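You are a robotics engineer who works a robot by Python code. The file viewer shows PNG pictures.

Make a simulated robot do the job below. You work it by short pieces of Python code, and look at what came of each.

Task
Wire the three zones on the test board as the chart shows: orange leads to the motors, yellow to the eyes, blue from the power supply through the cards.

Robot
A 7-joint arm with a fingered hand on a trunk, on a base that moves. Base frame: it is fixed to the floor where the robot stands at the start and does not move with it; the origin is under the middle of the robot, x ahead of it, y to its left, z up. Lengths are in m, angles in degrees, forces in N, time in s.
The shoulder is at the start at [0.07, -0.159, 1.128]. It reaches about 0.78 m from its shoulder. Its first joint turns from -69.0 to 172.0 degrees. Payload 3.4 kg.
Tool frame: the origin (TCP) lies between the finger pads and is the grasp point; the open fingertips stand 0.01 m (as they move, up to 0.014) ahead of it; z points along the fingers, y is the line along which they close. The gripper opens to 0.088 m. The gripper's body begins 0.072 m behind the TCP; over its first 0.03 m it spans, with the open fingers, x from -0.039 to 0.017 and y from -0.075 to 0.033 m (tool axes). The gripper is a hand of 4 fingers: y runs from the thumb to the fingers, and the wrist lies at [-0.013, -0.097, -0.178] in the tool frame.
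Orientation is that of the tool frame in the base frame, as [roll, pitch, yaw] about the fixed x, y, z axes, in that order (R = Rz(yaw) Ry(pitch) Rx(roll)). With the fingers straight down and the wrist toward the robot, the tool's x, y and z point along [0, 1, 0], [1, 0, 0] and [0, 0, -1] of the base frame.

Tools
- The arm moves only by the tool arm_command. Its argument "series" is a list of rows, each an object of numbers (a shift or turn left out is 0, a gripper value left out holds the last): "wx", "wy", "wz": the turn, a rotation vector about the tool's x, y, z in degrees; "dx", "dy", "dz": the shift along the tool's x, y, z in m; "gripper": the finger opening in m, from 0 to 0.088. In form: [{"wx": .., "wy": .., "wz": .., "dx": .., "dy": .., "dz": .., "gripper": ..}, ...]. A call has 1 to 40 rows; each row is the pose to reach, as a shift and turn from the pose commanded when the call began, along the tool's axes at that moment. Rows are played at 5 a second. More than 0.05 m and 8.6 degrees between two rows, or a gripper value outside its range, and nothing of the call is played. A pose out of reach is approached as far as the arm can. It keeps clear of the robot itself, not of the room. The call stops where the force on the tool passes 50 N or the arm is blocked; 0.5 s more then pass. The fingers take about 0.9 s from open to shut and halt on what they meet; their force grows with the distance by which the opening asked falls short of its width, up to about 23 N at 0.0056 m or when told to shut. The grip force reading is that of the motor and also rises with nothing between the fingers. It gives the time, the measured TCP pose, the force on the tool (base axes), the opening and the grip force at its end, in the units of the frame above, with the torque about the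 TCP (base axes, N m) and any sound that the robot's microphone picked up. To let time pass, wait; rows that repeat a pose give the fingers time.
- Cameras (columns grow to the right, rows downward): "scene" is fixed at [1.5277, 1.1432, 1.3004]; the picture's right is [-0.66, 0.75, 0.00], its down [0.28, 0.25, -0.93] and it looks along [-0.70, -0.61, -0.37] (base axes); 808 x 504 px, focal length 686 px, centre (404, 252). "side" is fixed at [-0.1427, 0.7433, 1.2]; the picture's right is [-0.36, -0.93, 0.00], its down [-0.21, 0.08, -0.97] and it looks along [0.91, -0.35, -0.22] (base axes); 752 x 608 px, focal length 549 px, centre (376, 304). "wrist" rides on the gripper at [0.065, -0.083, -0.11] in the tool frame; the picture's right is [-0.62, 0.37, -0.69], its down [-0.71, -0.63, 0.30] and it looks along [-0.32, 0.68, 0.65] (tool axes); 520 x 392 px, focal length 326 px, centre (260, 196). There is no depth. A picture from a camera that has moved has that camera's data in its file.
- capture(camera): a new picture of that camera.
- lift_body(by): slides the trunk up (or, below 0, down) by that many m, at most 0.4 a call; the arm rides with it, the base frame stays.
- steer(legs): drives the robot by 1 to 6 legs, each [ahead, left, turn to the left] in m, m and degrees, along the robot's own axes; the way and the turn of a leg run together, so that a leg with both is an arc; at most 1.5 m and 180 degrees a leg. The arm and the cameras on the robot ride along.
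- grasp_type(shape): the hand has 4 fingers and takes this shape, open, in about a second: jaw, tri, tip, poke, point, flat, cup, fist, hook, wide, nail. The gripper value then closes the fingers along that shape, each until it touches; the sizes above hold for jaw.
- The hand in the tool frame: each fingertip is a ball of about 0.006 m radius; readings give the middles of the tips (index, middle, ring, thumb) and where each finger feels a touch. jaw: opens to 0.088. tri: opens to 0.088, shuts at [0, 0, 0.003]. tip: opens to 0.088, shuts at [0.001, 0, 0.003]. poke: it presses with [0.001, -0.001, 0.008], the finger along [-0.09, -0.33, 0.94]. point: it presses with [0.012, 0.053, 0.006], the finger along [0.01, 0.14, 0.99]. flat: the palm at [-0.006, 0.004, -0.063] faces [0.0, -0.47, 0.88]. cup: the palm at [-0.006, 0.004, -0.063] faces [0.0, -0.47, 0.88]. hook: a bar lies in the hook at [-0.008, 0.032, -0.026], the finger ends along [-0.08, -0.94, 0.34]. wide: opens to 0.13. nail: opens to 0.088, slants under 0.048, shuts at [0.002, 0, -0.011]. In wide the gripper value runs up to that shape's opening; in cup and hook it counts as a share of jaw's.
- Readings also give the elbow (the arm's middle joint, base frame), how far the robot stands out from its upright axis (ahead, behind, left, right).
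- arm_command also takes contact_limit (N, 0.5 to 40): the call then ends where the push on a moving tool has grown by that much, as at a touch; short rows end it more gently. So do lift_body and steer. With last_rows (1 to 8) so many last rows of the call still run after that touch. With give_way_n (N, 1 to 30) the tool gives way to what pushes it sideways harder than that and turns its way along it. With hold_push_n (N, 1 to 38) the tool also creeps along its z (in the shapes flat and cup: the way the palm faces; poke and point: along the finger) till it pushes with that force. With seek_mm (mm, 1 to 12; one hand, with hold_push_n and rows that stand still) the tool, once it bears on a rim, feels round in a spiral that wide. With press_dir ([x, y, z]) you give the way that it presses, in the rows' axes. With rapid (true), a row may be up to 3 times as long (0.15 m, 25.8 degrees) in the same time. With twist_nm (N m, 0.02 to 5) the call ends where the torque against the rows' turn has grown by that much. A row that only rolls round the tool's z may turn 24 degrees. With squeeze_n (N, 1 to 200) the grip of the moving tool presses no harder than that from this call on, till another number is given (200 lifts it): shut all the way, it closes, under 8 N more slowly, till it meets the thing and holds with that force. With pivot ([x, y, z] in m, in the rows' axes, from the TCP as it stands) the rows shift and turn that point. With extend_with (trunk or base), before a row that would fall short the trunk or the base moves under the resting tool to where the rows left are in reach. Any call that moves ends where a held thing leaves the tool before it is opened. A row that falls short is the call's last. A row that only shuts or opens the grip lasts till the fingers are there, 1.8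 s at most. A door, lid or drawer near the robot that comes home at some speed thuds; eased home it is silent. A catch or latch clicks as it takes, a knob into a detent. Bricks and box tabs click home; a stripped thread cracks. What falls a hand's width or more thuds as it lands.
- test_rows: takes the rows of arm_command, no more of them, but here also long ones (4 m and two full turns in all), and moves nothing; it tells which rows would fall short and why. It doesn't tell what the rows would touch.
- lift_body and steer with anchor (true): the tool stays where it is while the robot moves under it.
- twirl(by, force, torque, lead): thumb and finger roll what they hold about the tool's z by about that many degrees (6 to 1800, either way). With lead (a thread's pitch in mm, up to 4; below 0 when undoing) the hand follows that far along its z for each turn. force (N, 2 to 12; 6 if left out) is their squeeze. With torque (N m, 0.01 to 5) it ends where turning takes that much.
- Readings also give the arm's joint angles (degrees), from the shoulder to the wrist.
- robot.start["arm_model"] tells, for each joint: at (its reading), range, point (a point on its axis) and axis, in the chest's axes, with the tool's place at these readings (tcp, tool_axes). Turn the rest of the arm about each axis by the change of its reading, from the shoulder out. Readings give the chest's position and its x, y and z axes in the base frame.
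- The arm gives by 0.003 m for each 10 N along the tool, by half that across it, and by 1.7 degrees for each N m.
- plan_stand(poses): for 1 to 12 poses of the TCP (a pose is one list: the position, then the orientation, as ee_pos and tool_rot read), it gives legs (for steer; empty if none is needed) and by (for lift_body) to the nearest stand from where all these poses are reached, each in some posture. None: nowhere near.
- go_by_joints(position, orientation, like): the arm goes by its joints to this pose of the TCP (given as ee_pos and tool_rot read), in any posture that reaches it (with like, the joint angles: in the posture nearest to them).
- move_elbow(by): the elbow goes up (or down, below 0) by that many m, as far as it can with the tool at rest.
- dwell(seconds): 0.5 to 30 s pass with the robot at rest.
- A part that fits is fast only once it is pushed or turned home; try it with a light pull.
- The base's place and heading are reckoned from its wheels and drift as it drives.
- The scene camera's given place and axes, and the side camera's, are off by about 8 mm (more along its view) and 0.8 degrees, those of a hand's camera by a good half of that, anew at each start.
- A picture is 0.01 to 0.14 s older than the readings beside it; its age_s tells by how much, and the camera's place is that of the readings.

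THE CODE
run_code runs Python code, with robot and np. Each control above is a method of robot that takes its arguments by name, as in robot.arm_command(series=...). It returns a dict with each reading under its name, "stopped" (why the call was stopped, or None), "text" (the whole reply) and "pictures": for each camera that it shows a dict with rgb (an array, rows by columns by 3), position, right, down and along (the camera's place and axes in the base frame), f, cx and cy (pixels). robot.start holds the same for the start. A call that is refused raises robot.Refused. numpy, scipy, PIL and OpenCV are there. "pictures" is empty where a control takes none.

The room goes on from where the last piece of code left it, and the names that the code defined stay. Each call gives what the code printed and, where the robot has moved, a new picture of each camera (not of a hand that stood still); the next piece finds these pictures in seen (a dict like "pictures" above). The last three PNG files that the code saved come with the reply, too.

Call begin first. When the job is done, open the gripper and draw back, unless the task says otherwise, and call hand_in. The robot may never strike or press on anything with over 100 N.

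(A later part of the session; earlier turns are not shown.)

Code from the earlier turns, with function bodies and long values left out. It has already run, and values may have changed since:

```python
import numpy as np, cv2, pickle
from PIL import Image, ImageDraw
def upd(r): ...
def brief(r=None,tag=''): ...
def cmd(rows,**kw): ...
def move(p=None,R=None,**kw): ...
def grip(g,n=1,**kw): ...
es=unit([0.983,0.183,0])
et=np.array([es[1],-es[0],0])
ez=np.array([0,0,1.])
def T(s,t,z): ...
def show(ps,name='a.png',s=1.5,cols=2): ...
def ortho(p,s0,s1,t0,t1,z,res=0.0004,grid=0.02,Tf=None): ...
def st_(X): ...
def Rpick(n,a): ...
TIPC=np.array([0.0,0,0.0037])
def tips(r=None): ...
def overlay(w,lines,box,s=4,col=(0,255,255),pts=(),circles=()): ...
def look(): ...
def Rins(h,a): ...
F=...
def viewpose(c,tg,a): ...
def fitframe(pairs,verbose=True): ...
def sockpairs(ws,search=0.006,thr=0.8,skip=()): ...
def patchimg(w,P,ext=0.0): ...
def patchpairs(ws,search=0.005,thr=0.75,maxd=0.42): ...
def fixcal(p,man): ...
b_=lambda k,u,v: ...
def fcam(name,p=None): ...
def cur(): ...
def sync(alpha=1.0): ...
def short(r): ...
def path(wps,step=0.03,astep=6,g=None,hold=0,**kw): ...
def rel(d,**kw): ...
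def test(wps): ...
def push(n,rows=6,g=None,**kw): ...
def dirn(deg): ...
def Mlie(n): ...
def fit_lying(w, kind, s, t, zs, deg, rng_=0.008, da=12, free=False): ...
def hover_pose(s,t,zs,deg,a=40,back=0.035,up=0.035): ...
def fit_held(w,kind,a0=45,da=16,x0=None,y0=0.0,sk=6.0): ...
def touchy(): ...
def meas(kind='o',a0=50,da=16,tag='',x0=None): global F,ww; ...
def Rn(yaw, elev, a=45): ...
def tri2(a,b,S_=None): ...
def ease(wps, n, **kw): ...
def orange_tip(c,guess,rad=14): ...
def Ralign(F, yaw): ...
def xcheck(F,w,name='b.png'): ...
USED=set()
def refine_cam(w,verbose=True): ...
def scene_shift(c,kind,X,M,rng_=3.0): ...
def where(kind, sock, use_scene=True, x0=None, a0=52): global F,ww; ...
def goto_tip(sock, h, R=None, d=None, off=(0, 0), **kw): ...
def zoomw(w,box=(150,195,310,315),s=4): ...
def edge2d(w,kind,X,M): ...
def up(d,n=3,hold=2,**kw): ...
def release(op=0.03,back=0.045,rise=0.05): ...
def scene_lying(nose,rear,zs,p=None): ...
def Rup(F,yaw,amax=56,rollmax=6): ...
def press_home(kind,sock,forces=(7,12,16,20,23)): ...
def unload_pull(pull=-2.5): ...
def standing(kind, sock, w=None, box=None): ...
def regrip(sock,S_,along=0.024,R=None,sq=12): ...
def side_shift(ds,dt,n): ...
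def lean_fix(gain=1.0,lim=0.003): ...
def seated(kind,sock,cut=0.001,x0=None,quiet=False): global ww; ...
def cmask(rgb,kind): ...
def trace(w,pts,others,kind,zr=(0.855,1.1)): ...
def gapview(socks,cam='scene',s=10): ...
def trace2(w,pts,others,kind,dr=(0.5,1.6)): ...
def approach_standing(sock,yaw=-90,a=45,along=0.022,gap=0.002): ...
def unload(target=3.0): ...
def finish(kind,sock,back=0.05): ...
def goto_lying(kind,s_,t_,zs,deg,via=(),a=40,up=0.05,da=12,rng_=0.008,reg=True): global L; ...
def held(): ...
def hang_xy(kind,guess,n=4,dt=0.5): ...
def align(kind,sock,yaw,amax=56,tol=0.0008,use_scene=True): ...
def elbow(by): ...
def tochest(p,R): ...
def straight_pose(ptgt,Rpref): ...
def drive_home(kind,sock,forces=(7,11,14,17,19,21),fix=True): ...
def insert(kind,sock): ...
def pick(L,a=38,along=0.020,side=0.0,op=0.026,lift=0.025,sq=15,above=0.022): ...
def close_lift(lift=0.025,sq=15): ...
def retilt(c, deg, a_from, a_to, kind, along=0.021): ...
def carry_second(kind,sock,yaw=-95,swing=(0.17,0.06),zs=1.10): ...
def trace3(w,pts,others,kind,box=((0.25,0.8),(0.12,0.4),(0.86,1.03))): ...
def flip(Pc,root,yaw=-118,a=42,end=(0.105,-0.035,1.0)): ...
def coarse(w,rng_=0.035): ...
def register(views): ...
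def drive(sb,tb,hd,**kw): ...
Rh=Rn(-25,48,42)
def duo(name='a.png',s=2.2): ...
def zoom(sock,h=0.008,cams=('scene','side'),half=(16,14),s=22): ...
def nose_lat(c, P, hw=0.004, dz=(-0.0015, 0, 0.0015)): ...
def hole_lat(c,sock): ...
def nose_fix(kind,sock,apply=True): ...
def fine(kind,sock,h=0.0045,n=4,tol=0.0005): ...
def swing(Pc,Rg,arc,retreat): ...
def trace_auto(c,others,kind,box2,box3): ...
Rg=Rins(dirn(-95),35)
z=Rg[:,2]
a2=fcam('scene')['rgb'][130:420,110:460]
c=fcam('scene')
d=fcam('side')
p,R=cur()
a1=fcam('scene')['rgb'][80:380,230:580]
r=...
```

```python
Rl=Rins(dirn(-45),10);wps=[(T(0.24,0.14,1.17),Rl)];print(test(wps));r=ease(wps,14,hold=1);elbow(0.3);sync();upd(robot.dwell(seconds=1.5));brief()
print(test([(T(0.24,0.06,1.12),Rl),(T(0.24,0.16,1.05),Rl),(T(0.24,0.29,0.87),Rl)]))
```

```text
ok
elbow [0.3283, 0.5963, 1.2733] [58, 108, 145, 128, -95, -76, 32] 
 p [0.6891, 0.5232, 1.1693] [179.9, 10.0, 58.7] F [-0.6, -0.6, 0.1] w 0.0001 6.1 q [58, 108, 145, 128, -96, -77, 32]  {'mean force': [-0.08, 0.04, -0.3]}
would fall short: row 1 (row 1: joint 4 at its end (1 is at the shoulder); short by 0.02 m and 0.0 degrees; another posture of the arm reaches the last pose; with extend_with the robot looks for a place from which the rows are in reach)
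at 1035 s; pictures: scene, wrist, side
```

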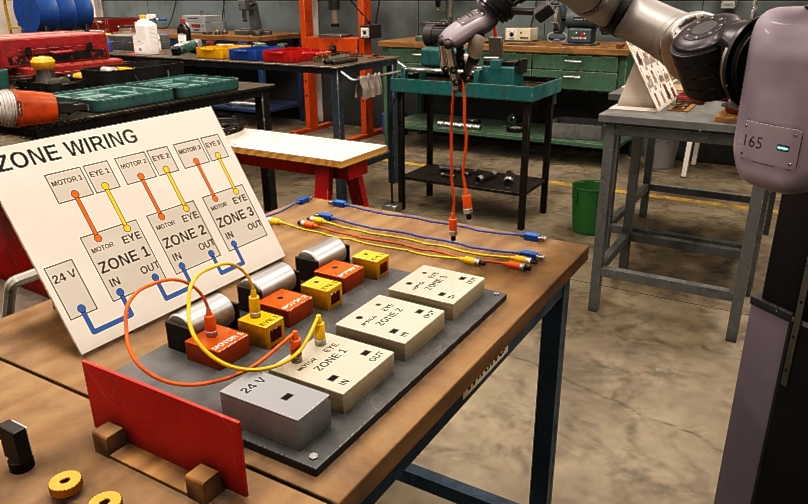

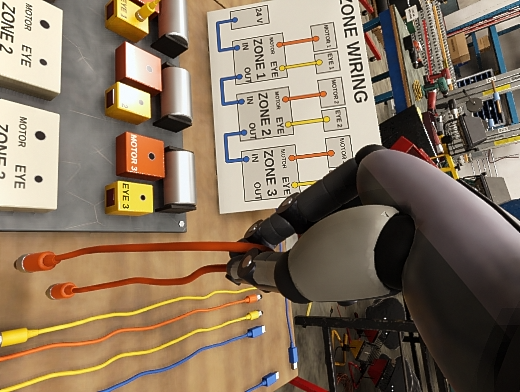

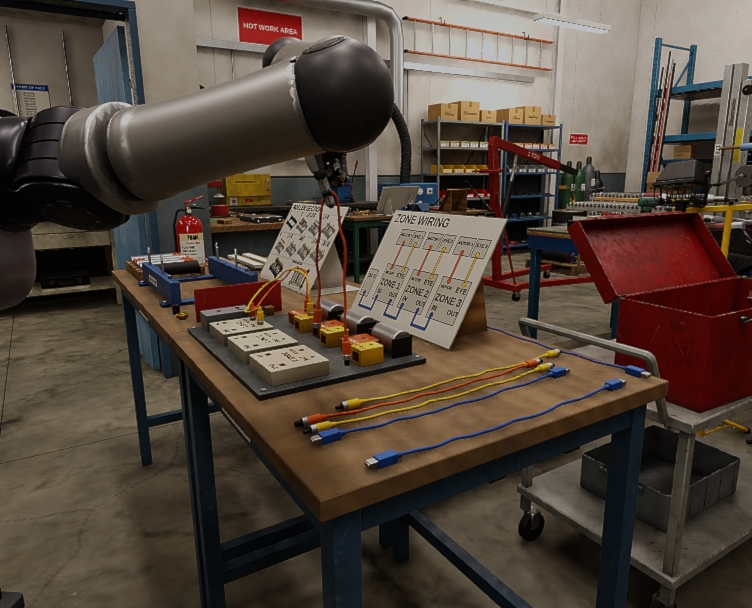

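```python
p=st_(cur()[0]);bl,e1=tri2((454,240),(347,368));bs,e2=tri2((469.5,219),(317,338));print(p,bl-p,bs-p,e1,e2)
for yw,aa in((-45,10),(-45,-5),(-60,-5),(-45,-15)):
    Rl=Rins(dirn(yw),aa);print(yw,aa,test([(T(0.245,0.06,1.13),Rl),(T(0.245,0.06,1.10),Rl),(T(0.245,0.16,1.05),Rl),(T(0.245,0.29,0.87),Rl)])[:150])
```

```text
[0.2409 0.1401 1.1695] [-0.0216  0.011  -0.2653] [ 0.0031 -0.029  -0.2138] [0.0016, 0.0016] [0.0017, 0.0017]
-45 10 would fall short: row 1, 2 (row 1: joint 4 at its end (1 is at the shoulder); short by 0.015 m and 0.0 degrees; another posture of the arm reaches the
-45 -5 would fall short: row 2 (row 2: joint 4 at its end (1 is at the shoulder); short by 0.008 m and 0.0 degrees; another posture of the arm reaches the la
-60 -5 ok
-45 -15 ok
at 1038 s; pictures: scene, wrist, side
```

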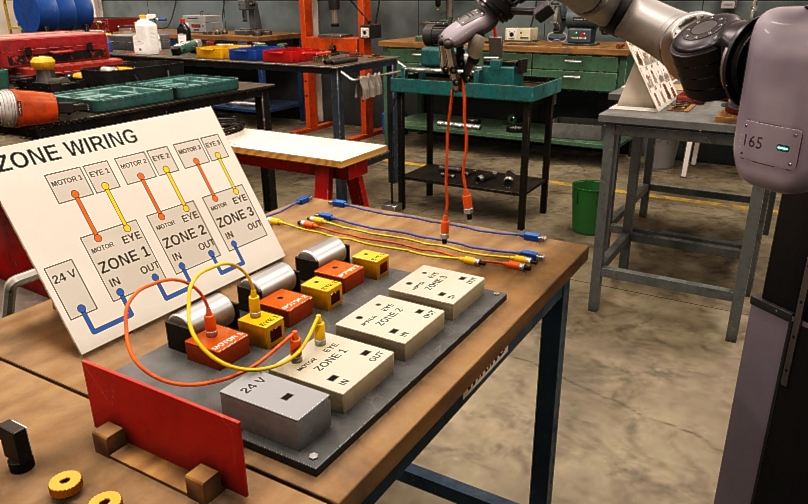

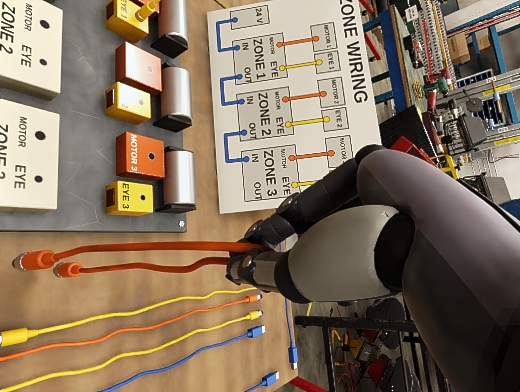

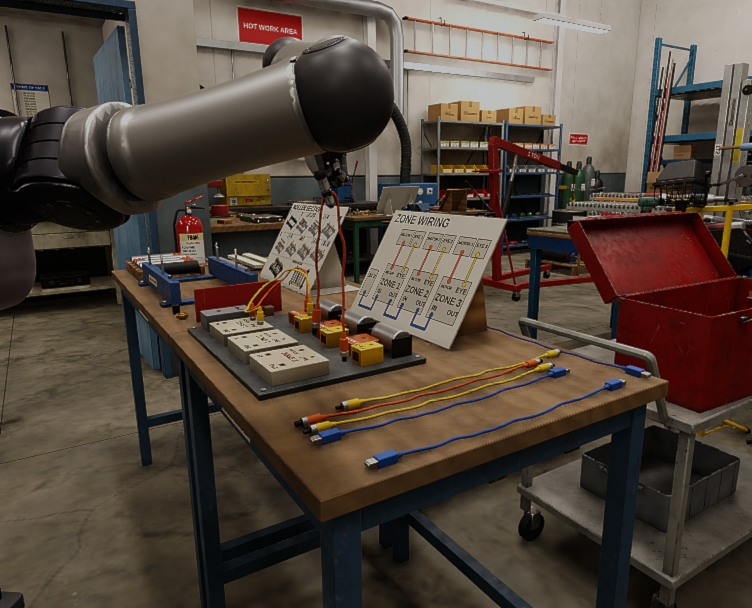

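```python
Rl=Rins(dirn(-30),-15)
w1=[(T(0.238,0.075,1.135),Rl)];w2=[(T(0.238,0.085,1.113),Rl),(T(0.238,0.15,1.085),Rl),(T(0.238,0.23,1.025),Rl)];w3=[(T(0.238,0.28,0.95),Rl),(T(0.238,0.30,0.875),Rl)]
tx=test(w1+w2+w3);print(tx)
if tx=='ok':
    r=ease(w1,16,hold=12);duo('b.png');print(r['elbow'])
    r=ease(w2,24,hold=3);duo();print(r['elbow'],r['joint angles'])
```

```text
ok
[0.2731, 0.6387, 1.2511]
[0.3372, 0.5893, 1.2375] [74.8, 105.3, 97.7, 108.5, -95.9, -43.2, 35.7]
at 1052 s; pictures: scene, wrist, side, b.png, a.png
```

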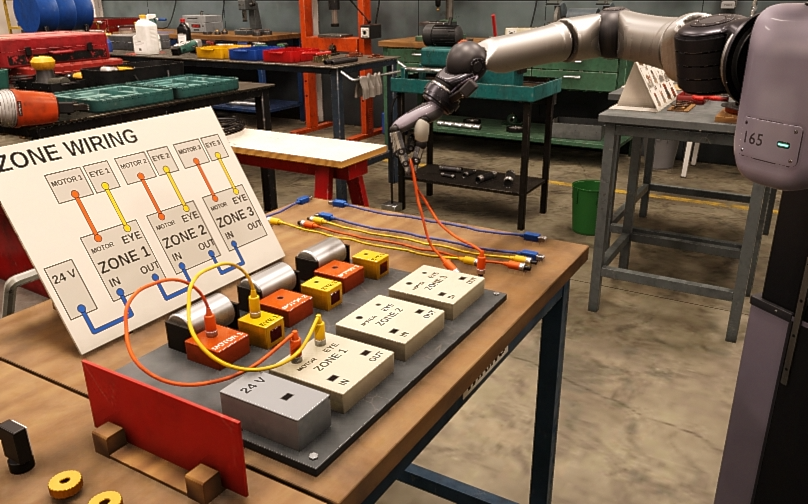

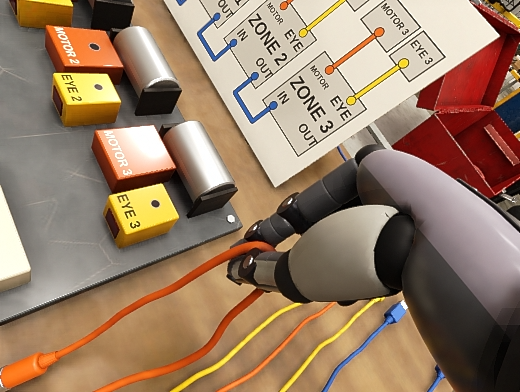

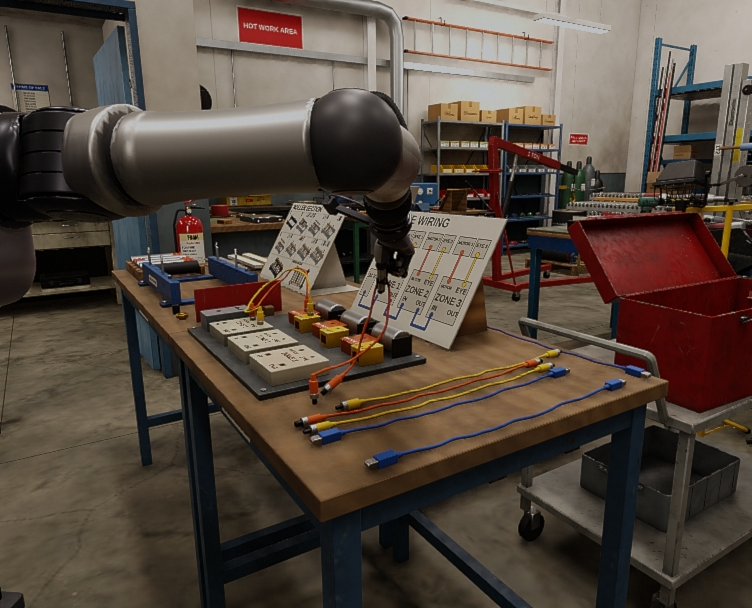

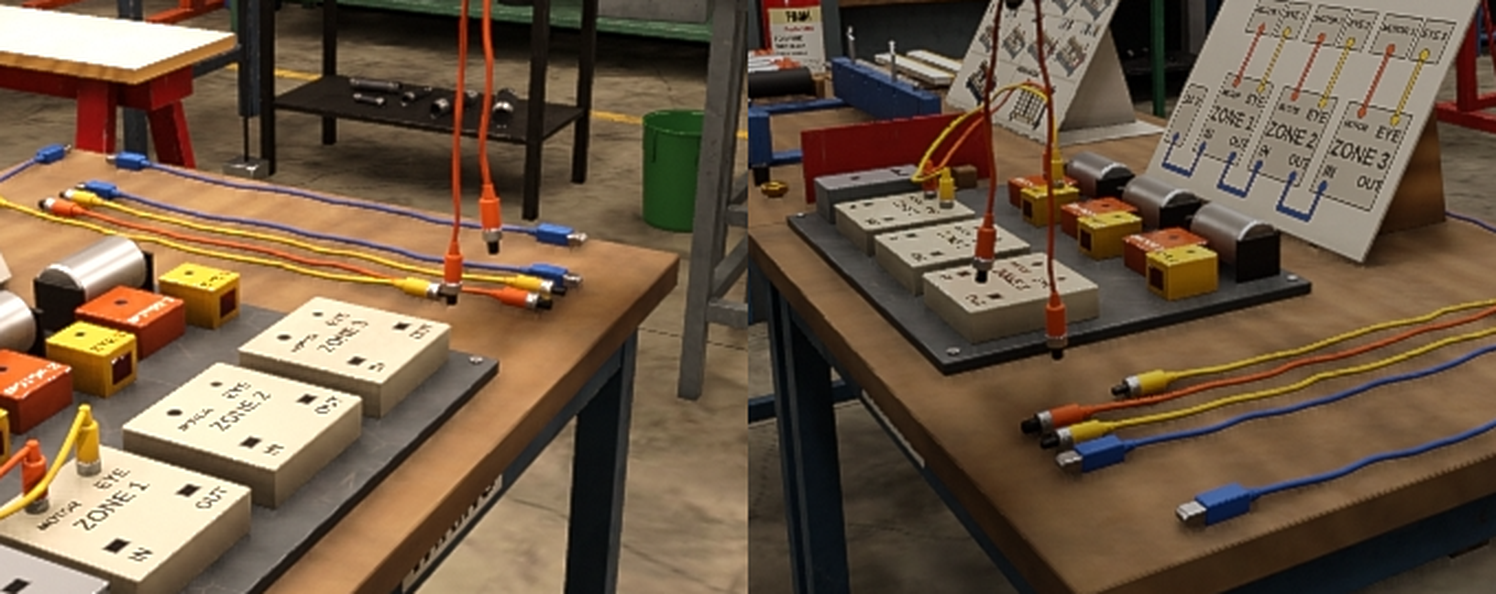

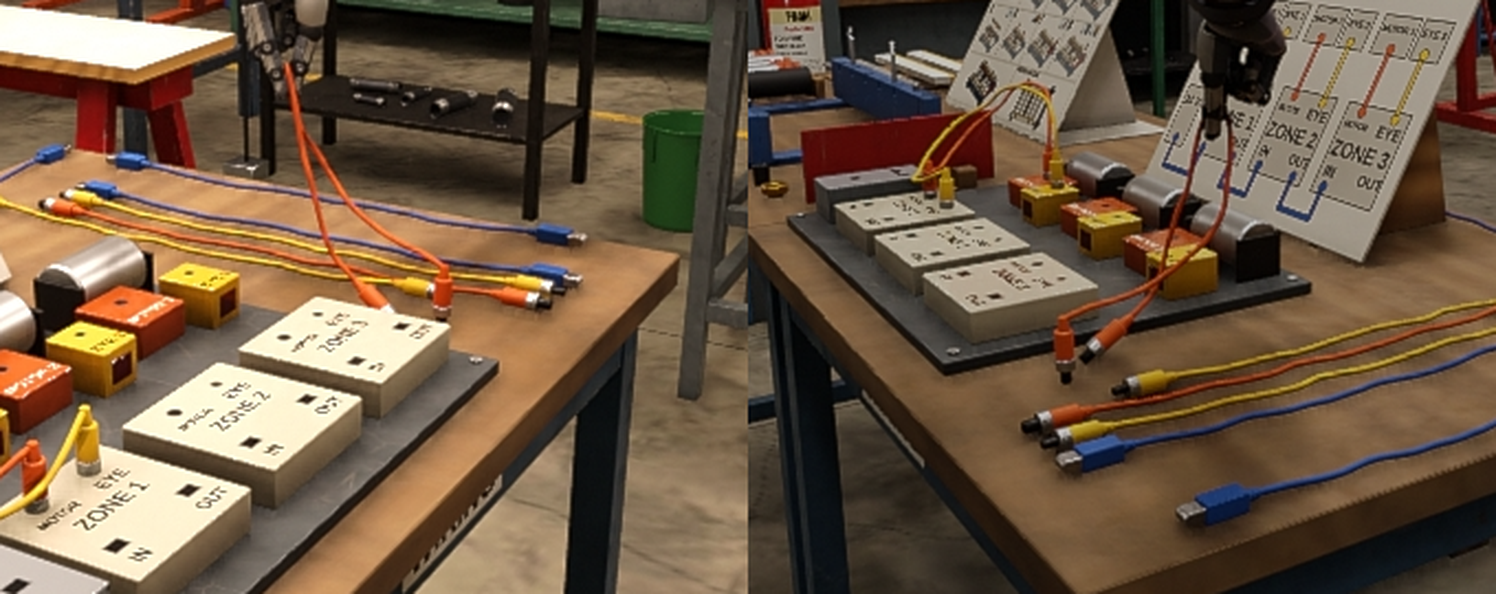

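```python
w3=[(T(0.238,0.275,0.975),Rl),(T(0.238,0.315,0.92),Rl),(T(0.238,0.325,0.875),Rl)];print(test(w3))
r=ease(w3,20,hold=3);duo();print(r['elbow'],r['joint angles'])
```

```text
ok
[0.4338, 0.5509, 1.1818] [64.3, 81.7, 85.8, 68.7, -65.1, -22.9, 0.3]
at 1057 s; pictures: scene, wrist, side, a.png
```

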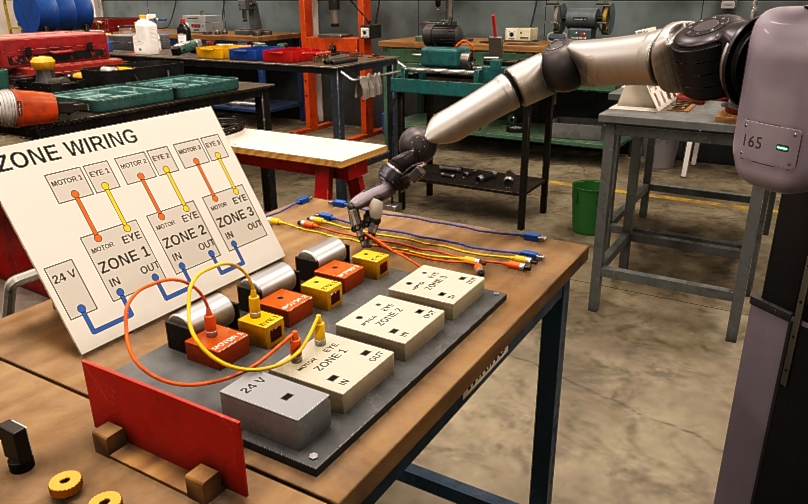

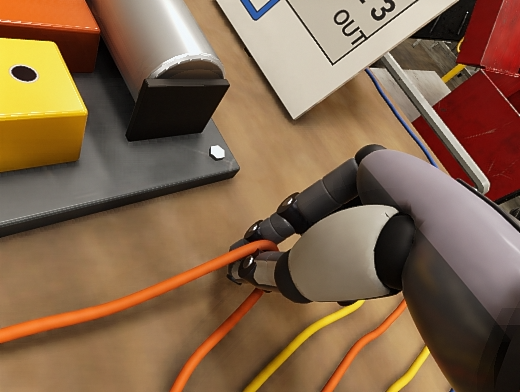

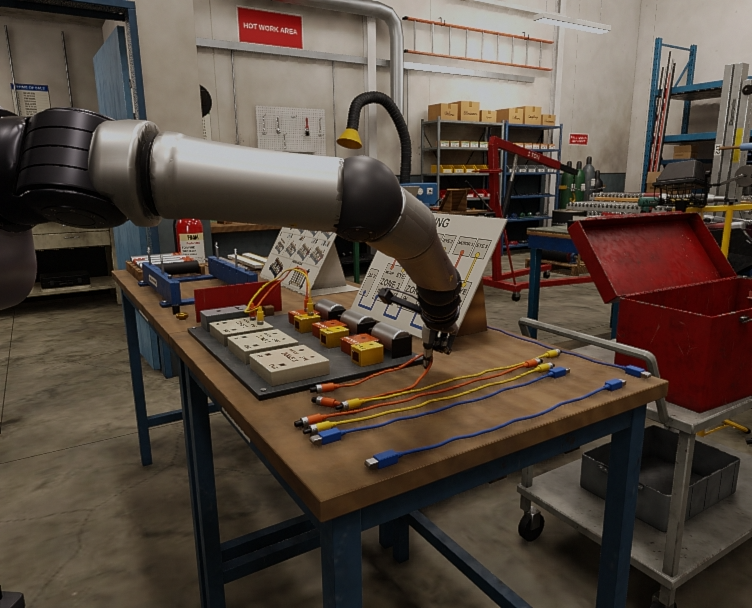

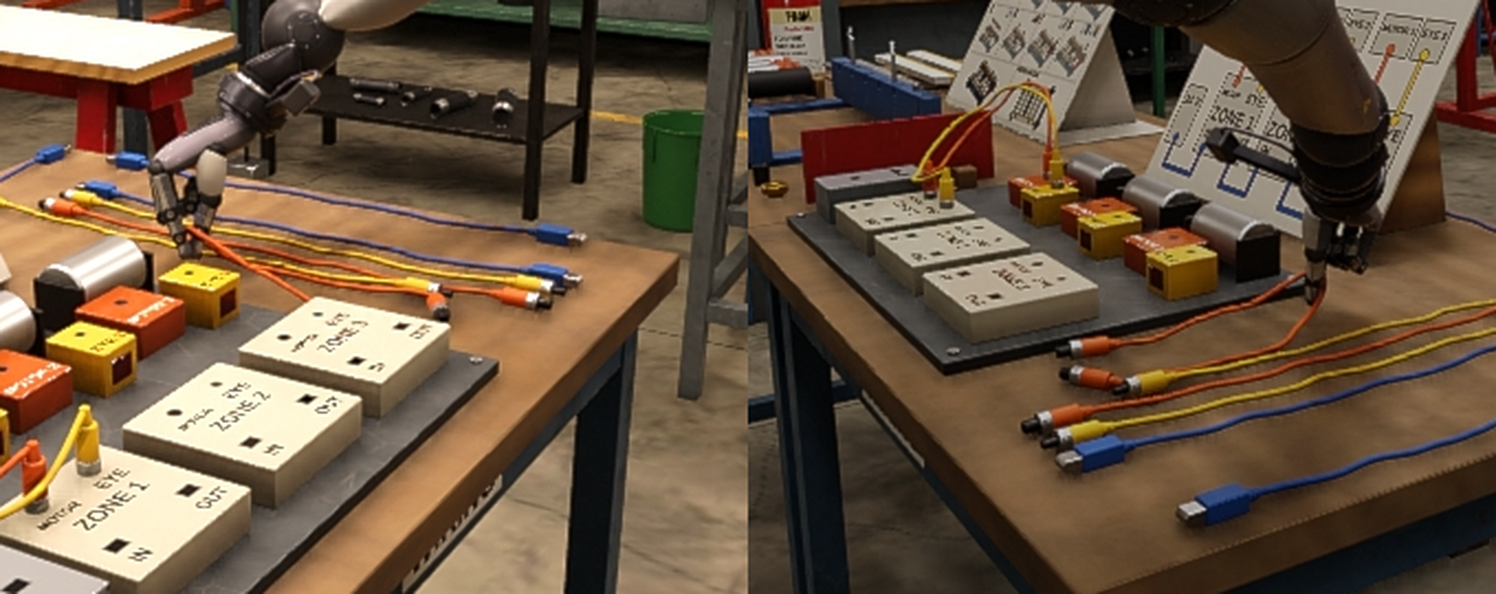

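```python
grip(0.075,4);a1=look()['rgb'];p,R=cur()
r=path([(p-0.008*et+0.025*ez,R)],step=0.005,hold=3);a2=look()['rgb'];show([a1,a2],s=1.4)
```

```text
at 1061 s; pictures: scene, wrist, side, a.png
```

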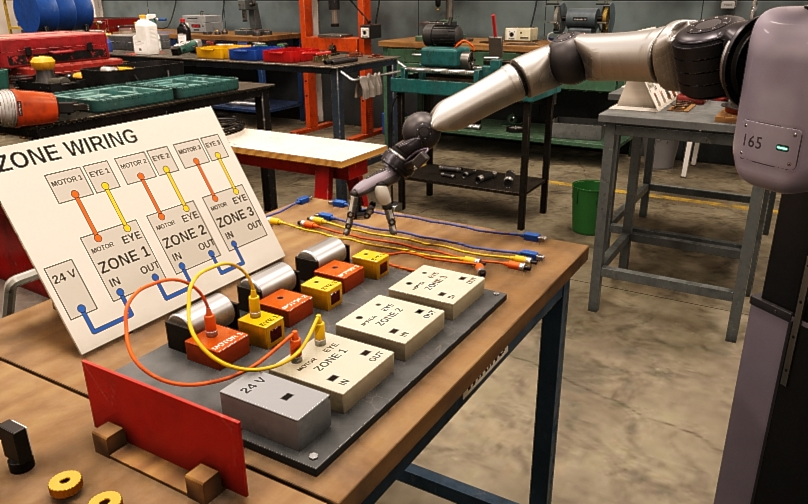

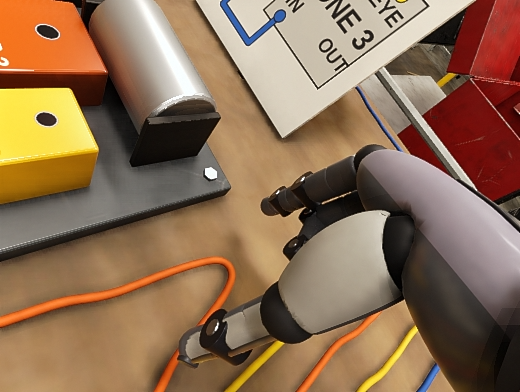

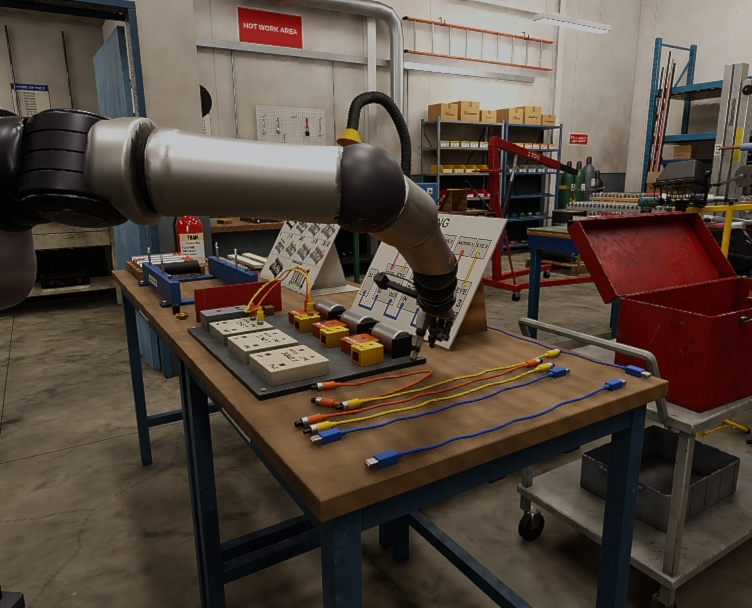

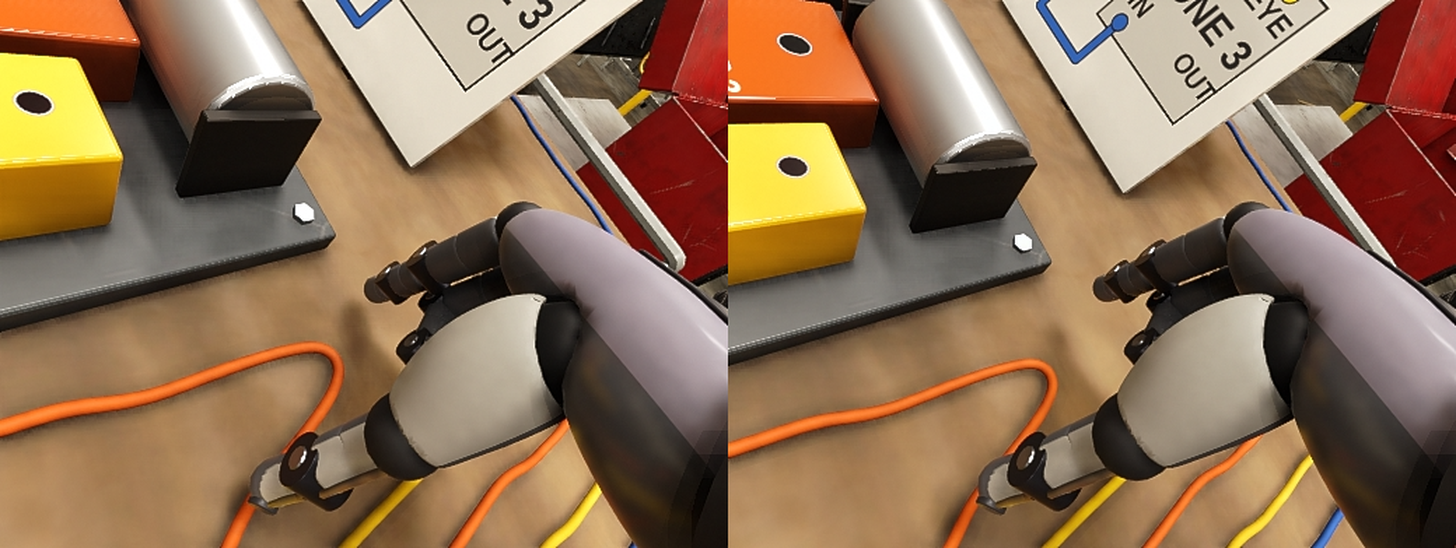

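```python
grip(0.028)
wps=[(T(0.238,0.31,0.99),Rl),(T(0.27,0.25,1.02),Rpick(dirn(-70),65))];print(test(wps));path(wps,hold=1);elbow(0.3);sync()
pp,RR=hover_pose(0.24,0.11,0.85,-80,a=48,up=0.08,back=0.06);tx=test([(pp,RR)]);print(tx)
if tx=='ok':
    move(pp,RR,hold=2);brief();w=refine_cam(look());Image.fromarray(ortho(w,0.13,0.33,0.02,0.2,0.857,res=0.00025)).save('a.png')
```

```text
ok
elbow [0.4889, 0.5631, 1.3131] [142, 58, -11, 68, 12, -57, -66] 
ok
 p [0.6876, 0.4898, 0.9428] [-179.9, -41.8, 93.7] F [0.5, -0.2, 0.0] w 0.0291 0.2 q [125, 67, -2, 68, 14, -70, -74]  {'mean force': [0.05, 0.09, -0.12]}
 reg ['tM3', 'tE3', 'tZ3', 'tO3', 'cM3', 'cE3', 'IN3', 'OUT3'] shift [ 0.  -1.4 -0. ] rms 0.2
at 1070 s; pictures: scene, wrist, side, a.png
```

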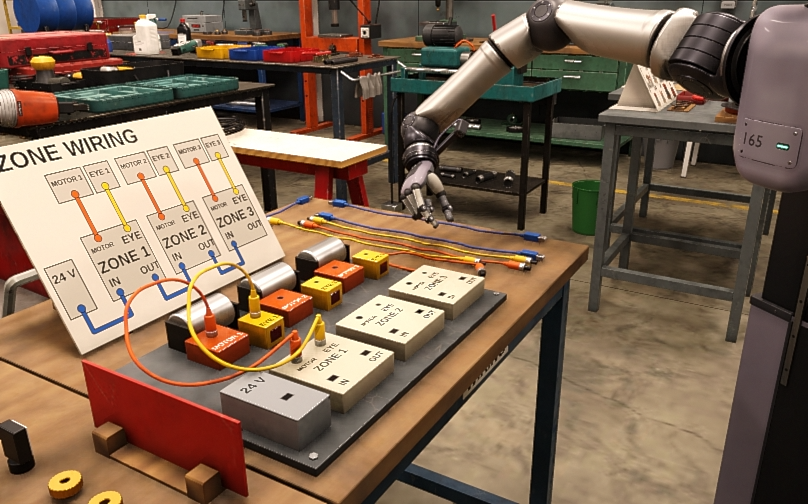

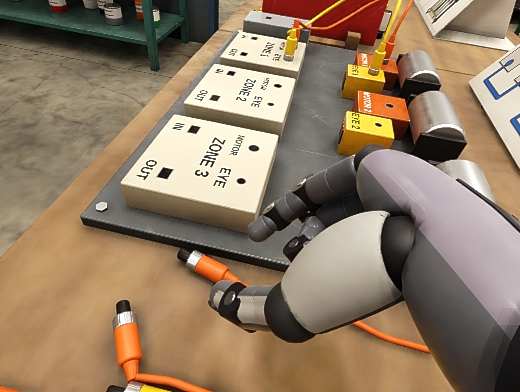

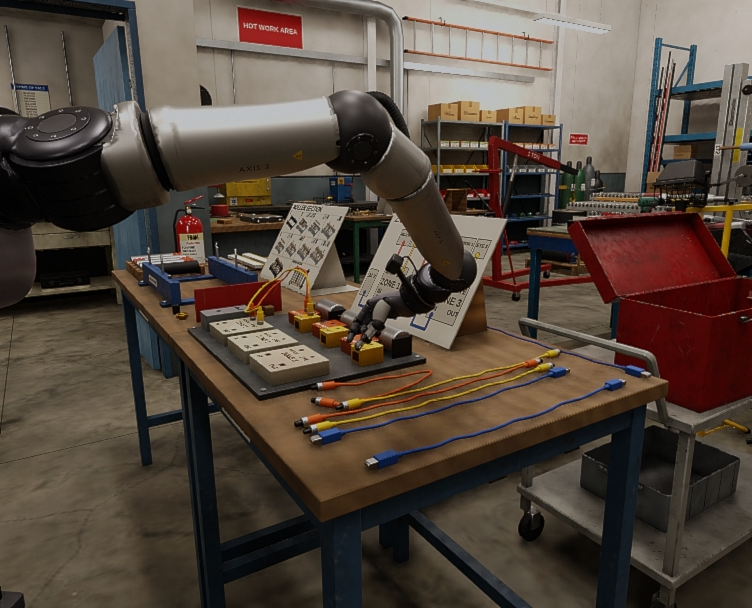

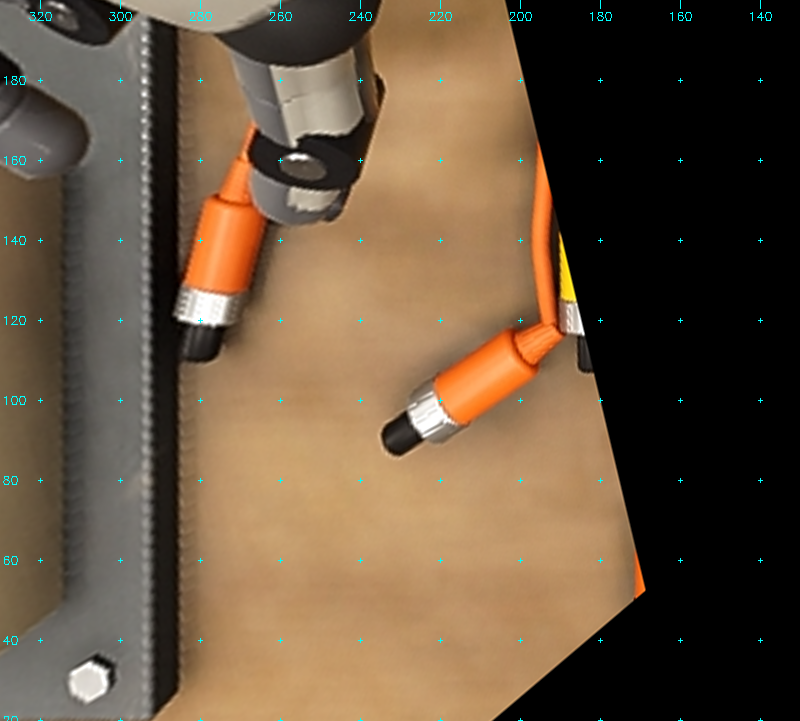

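```python
hp=hover_pose(0.211,0.104,0.85,-34,a=55,up=0.05,back=0.04);print(test([hp]))
L=goto_lying('o',0.211,0.104,0.85,-34,a=55,da=10,rng_=0.006)
if L: show([L['im']],s=1);print(st_(L['X']),L['score']);brief()
```

```text
ok
 reg ['tM3', 'tE3', 'tZ3', 'tI3', 'tO3', 'bE3', 'cM3', 'cE3', 'IN3', 'OUT3', 'E3'] shift [ 0.2 -1.   0.2] rms 0.25
lying [210.7 105.  -35.8   1.2   0.    0.1] score 86
[0.2236 0.0956 0.8575] 86.49642697488208
 p [0.6259, 0.5213, 0.9109] [179.9, -34.8, 47.7] F [-0.3, -0.5, 1.0] w 0.0291 0.0 q [168, 60, -60, 113, 77, -36, -118]  {'mean force': [-0.11, -0.1, -0.06]}
at 1072 s; pictures: scene, wrist, side, a.png
```

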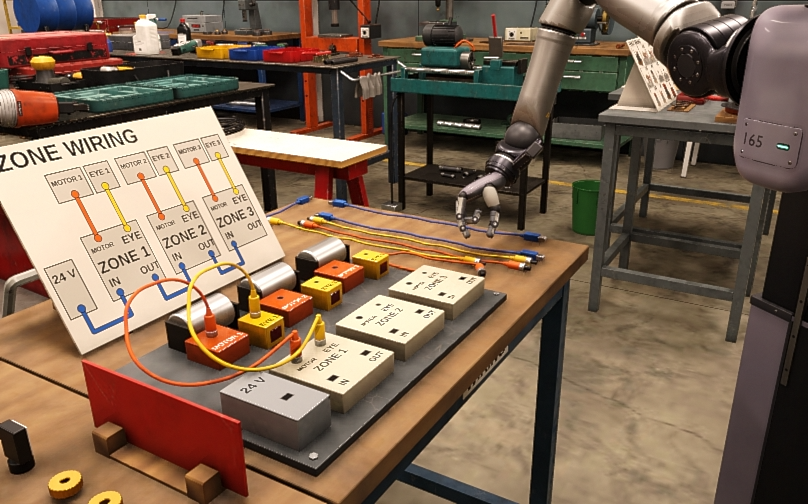

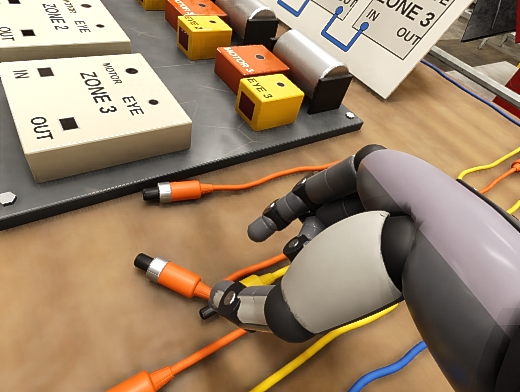

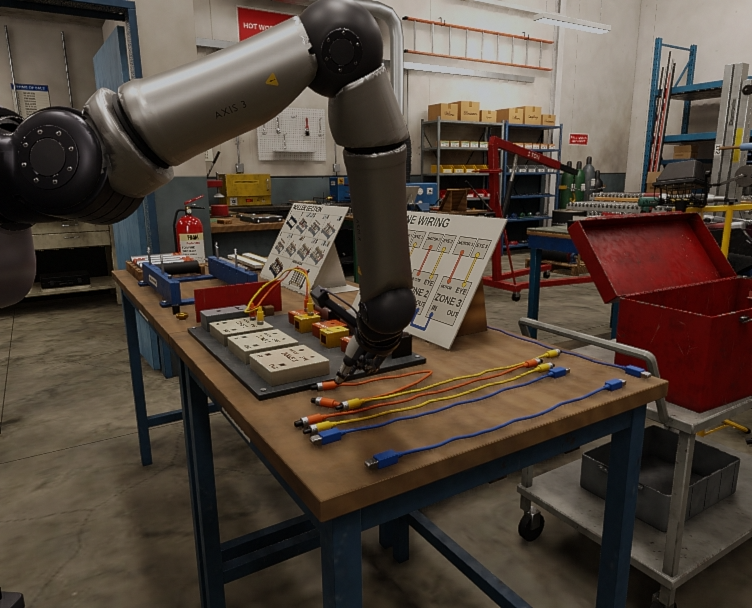

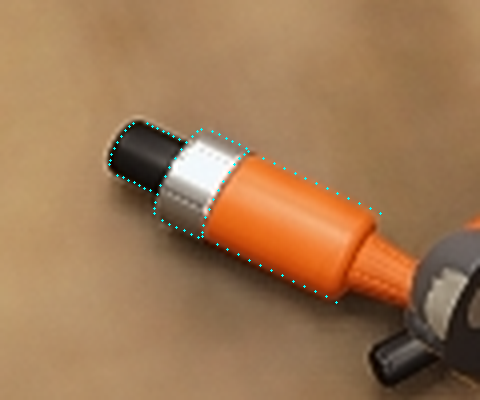

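```python
def pivot(kind,c,deg,a_from,a_to,sq=14,stepa=13):
    # lay the held plug on a flat top (pinch centre at c) and tilt the hand about the light pinch
    n=dirn(deg);R=Rpick(n,a_from);R2=Rpick(n,a_to)
    tx=test([(c-R@TIPC+0.015*ez,R),(c-R@TIPC,R),(c-R2@TIPC,R2),(c-R2@TIPC+0.015*ez,R2)])
    if tx!='ok': print(tx);return False
    ease([(c-R@TIPC+0.015*ez,R)],14);r=path([(c-R@TIPC+0.004*ez,R)],step=0.006)
    r=push(1.5,8);print('laid',np.round(tips()[[0,3],2]-st_(c)[2],4),r['mean force'])
    r=cmd([{'gripper':0.0}]*3,squeeze_n=2.5);sync();p,R=cur();c0=p+R@TIPC-0.0004*ez
    for aa in np.linspace(a_from,a_to,int(np.ceil(abs(a_from-a_to)/stepa))+1)[1:]:
        R2=Rpick(n,aa);r=path([(c0-R2@TIPC,R2)],astep=4,hold=2,contact_limit=6);print(round(aa),r['stopped'],r.get('mean force'),r['gripper_width'],held())
        if r['stopped'] or not held(): return False
    meas(kind,a0=a_to+8,da=20)
    r=cmd([{'gripper':0.0}]*3,squeeze_n=8);r=rel([0,0,0.015],step=0.005);r=cmd([{'gripper':0.0}]*3,squeeze_n=sq);print(r['gripper_width'],r['gripper_force'],held())
    meas(kind,x0=F['x'],a0=F['x'][0]);return held()
ok=pick(L,a=55,along=0.021,lift=0.015,sq=14);print(ok)
if ok: meas('o',a0=57)
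```

```text
down [0.0005 0.0003] [0.01, -0.19, 1.27] [False, False, False, True]
lifted 0.0077 6.6 [[0.0003, 0.0071, 0.0043], None, None, [0.0008, -0.0066, 0.0029]]
True
 [59.3  4.  -0.  18.  -1.6 -0.2] 90 tip [0.2297 0.0888 0.8714] n s,t,z [ 0.768 -0.636  0.075]
at 1083 s; pictures: scene, wrist, side
```

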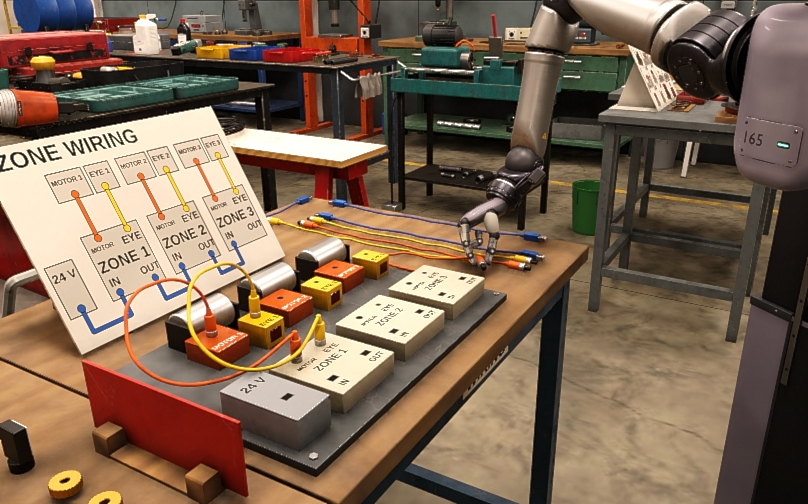

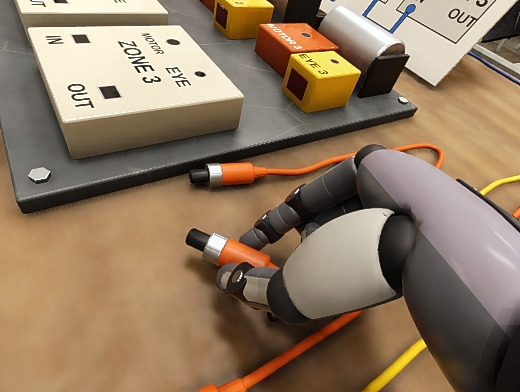

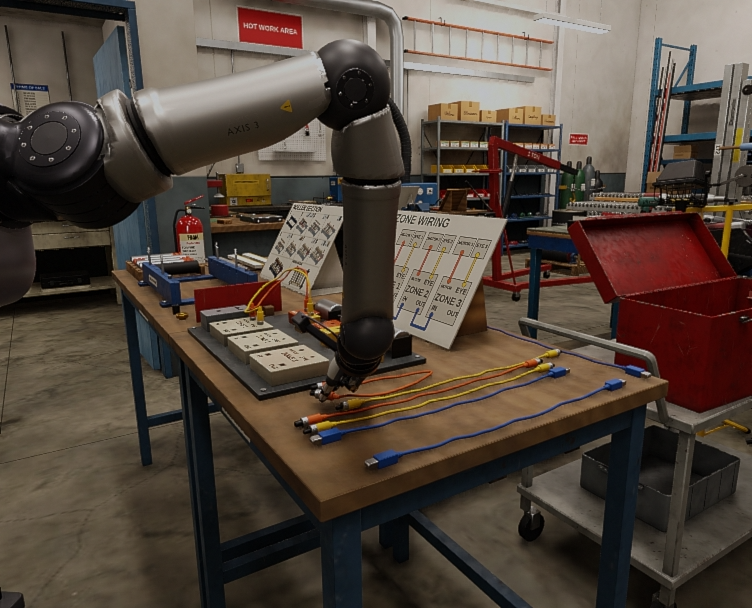

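```python
ok=pivot('o',T(0.228,0.058,0.857),-85,57,37);print(ok)
```

```text
laid [-0.0004  0.0031] [-0.03, 0.02, -0.19]
47 None [-0.06, -0.08, 2.39] 0.0088 True
37 None [0.27, -0.52, 1.36] 0.0085 True
 [41.2  2.4 -0.3 18.1 -1.5 -0.3] 92 tip [0.2294 0.0286 0.8591] n s,t,z [ 0.042 -0.996  0.074]
0.0075 6.3 True
 [45.6  5.3 -0.4 17.7 -1.7 -0.1] 97 tip [0.2284 0.0293 0.8743] n s,t,z [-0.007 -0.988  0.151]
True
at 1096 s; pictures: scene, wrist, side
```

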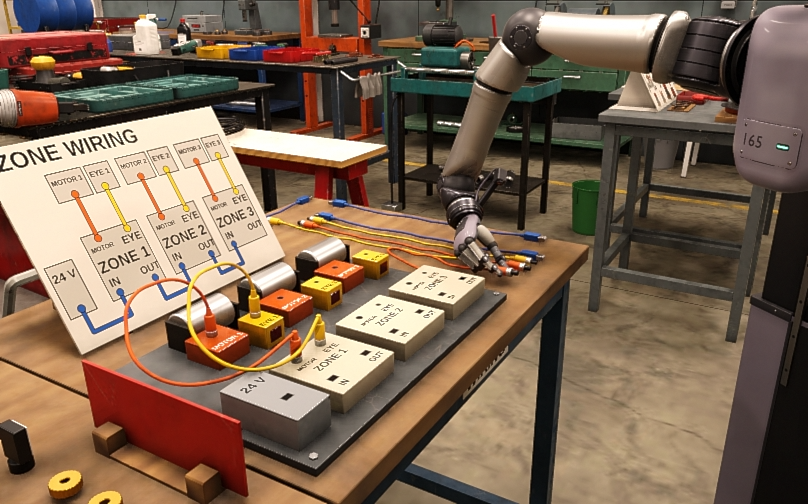

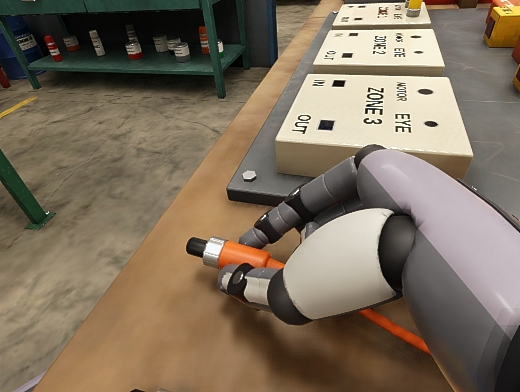

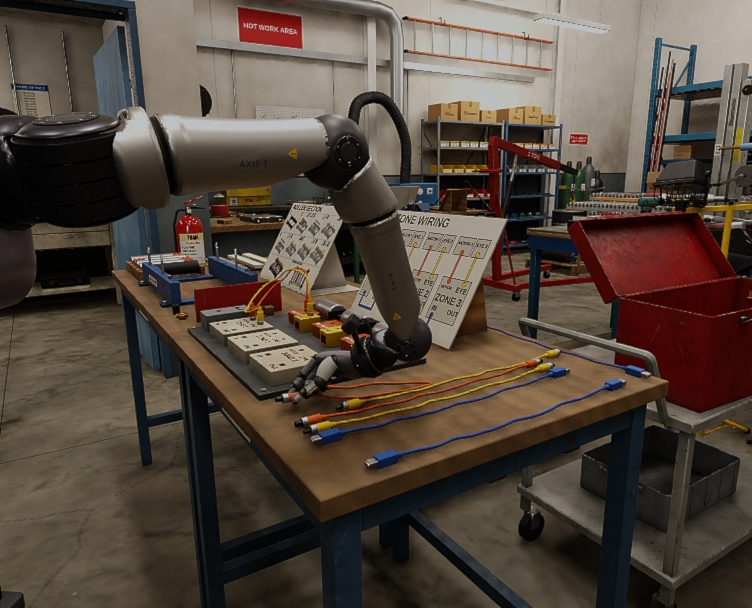

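```python
a=F['x'][0]
wps=[(T(0.235,0.11,1.0),Rn(-85,5,a)),(T(0.25,0.14,1.18),Rn(-55,25,a)),(T(0.26,0.14,1.32),Rh),(T(0.255,0.10,1.385),Rh)]
tx=test(wps);print(tx)
if tx=='ok':
    r=ease(wps,36,hold=10);brief();print(held());duo()
```

```text
ok
 p [0.6935, 0.5649, 1.3833] [-1.1, -84.1, -140.3] F [0.9, 0.1, 0.3] w 0.0075 6.7 q [168, -3, -71, 122, 102, -103, -29]  {'mean force': [-0.15, 0.18, -0.51], 'touch': [[0.0013, 0.0065, 0.003], None, None, [0.001, -0.0079, 0.0032]]}
True
at 1105 s; pictures: scene, wrist, side, a.png
```

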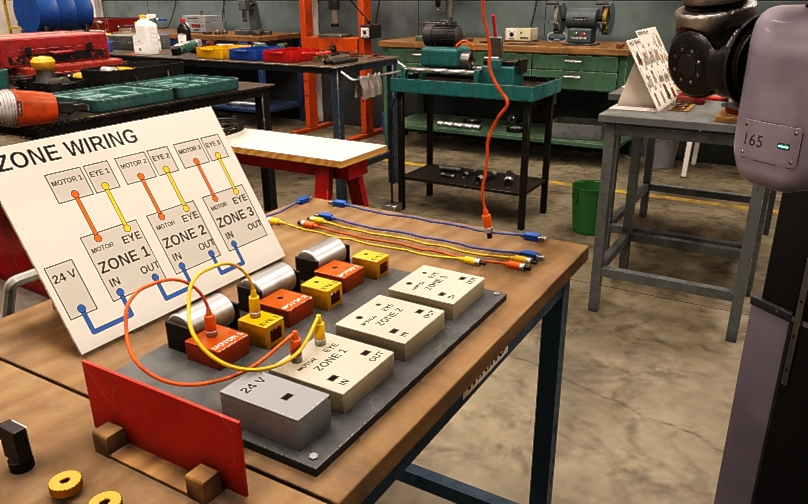

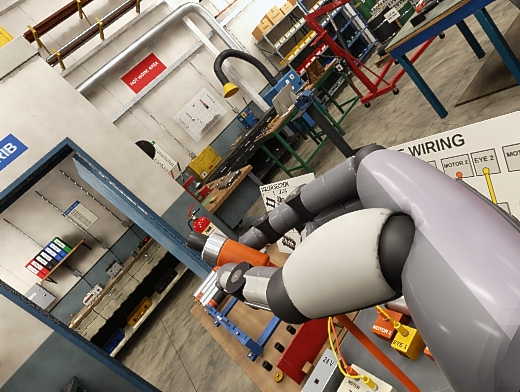

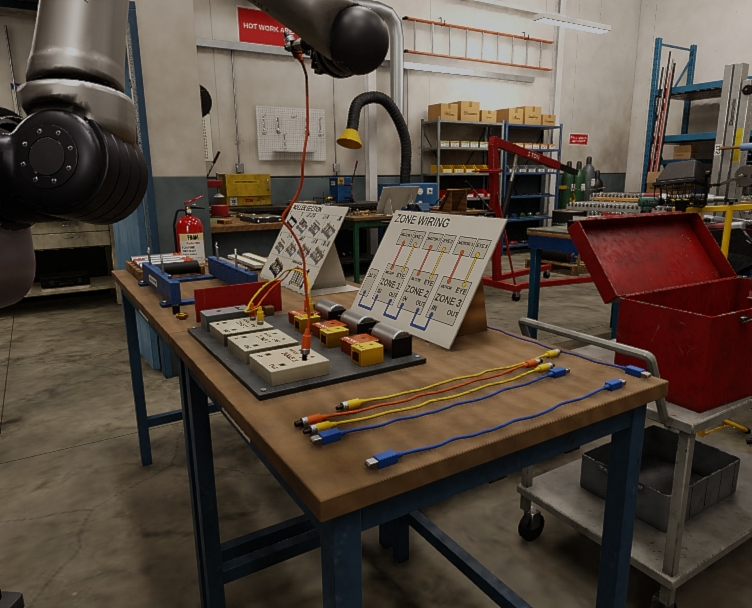

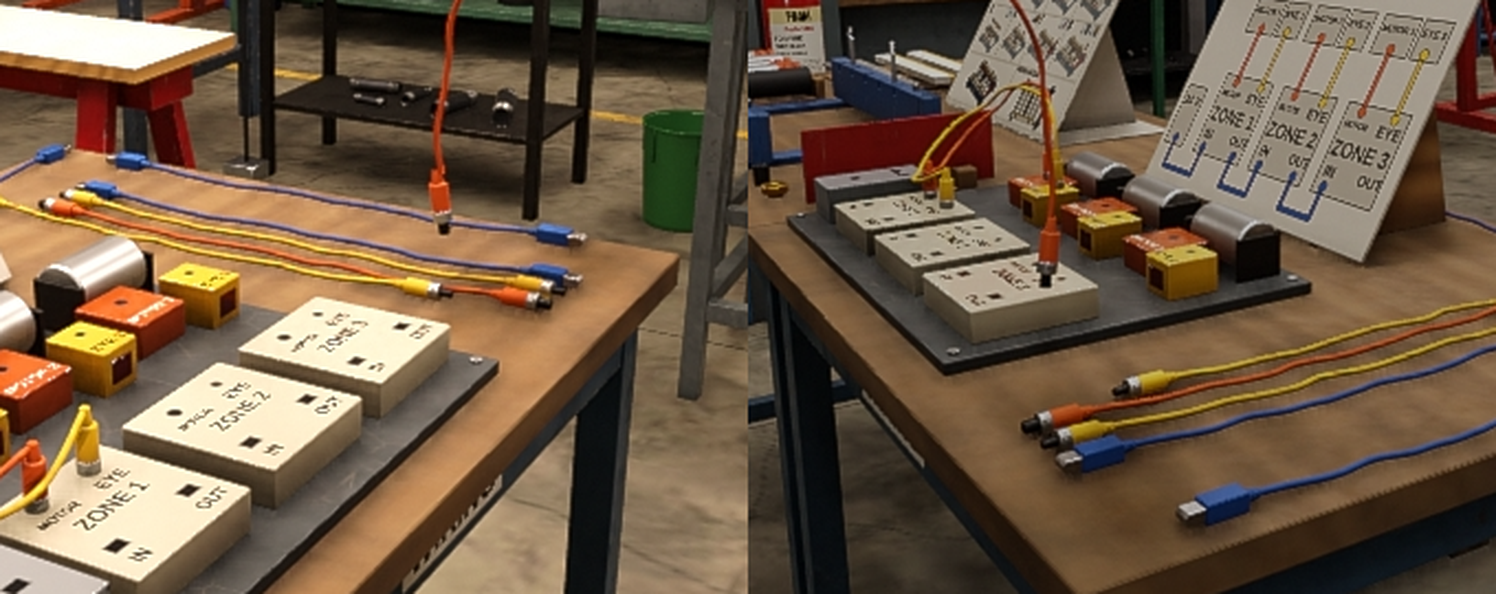

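```python
b,e=tri2((490,237),(305.5,361));p=st_(cur()[0]);off=b-p;print(b,e,off)
meas('o',x0=F['x'],a0=F['x'][0]);a=F['x'][0]
ps=np.array([0.225,0.045])-off[:2];zt=0.85-off[2];print(ps,zt)
Rq=Rn(-28,42,a)
w1=[(T(ps[0],ps[1],1.375),Rh),(T(ps[0],ps[1],zt+0.01),Rh)]
w2=[(T(ps[0],ps[1]+0.012,zt-0.002),Rh),(T(ps[0],ps[1]+0.09,zt-0.025),Rh),(T(ps[0]+0.005,ps[1]+0.16,zt-0.085),Rq)]
tx=test(w1+w2);print(tx)
if tx=='ok':
    ease(w1,14,hold=8);duo('b.png');ease(w2,20,hold=3);duo();print(held())
```

```text
[0.2278 0.0814 0.9258] [0.0003, 0.0003] [-0.0272 -0.0187 -0.4589]
 [49.6  3.1 -0.3 17.9 -1.  -0.4] 80 tip [0.2717 0.0902 1.4079] n s,t,z [ 0.49  -0.286  0.823]
[0.2522 0.0637] 1.308937087924017
ok
True
at 1120 s; pictures: scene, wrist, side, b.png, a.png
```

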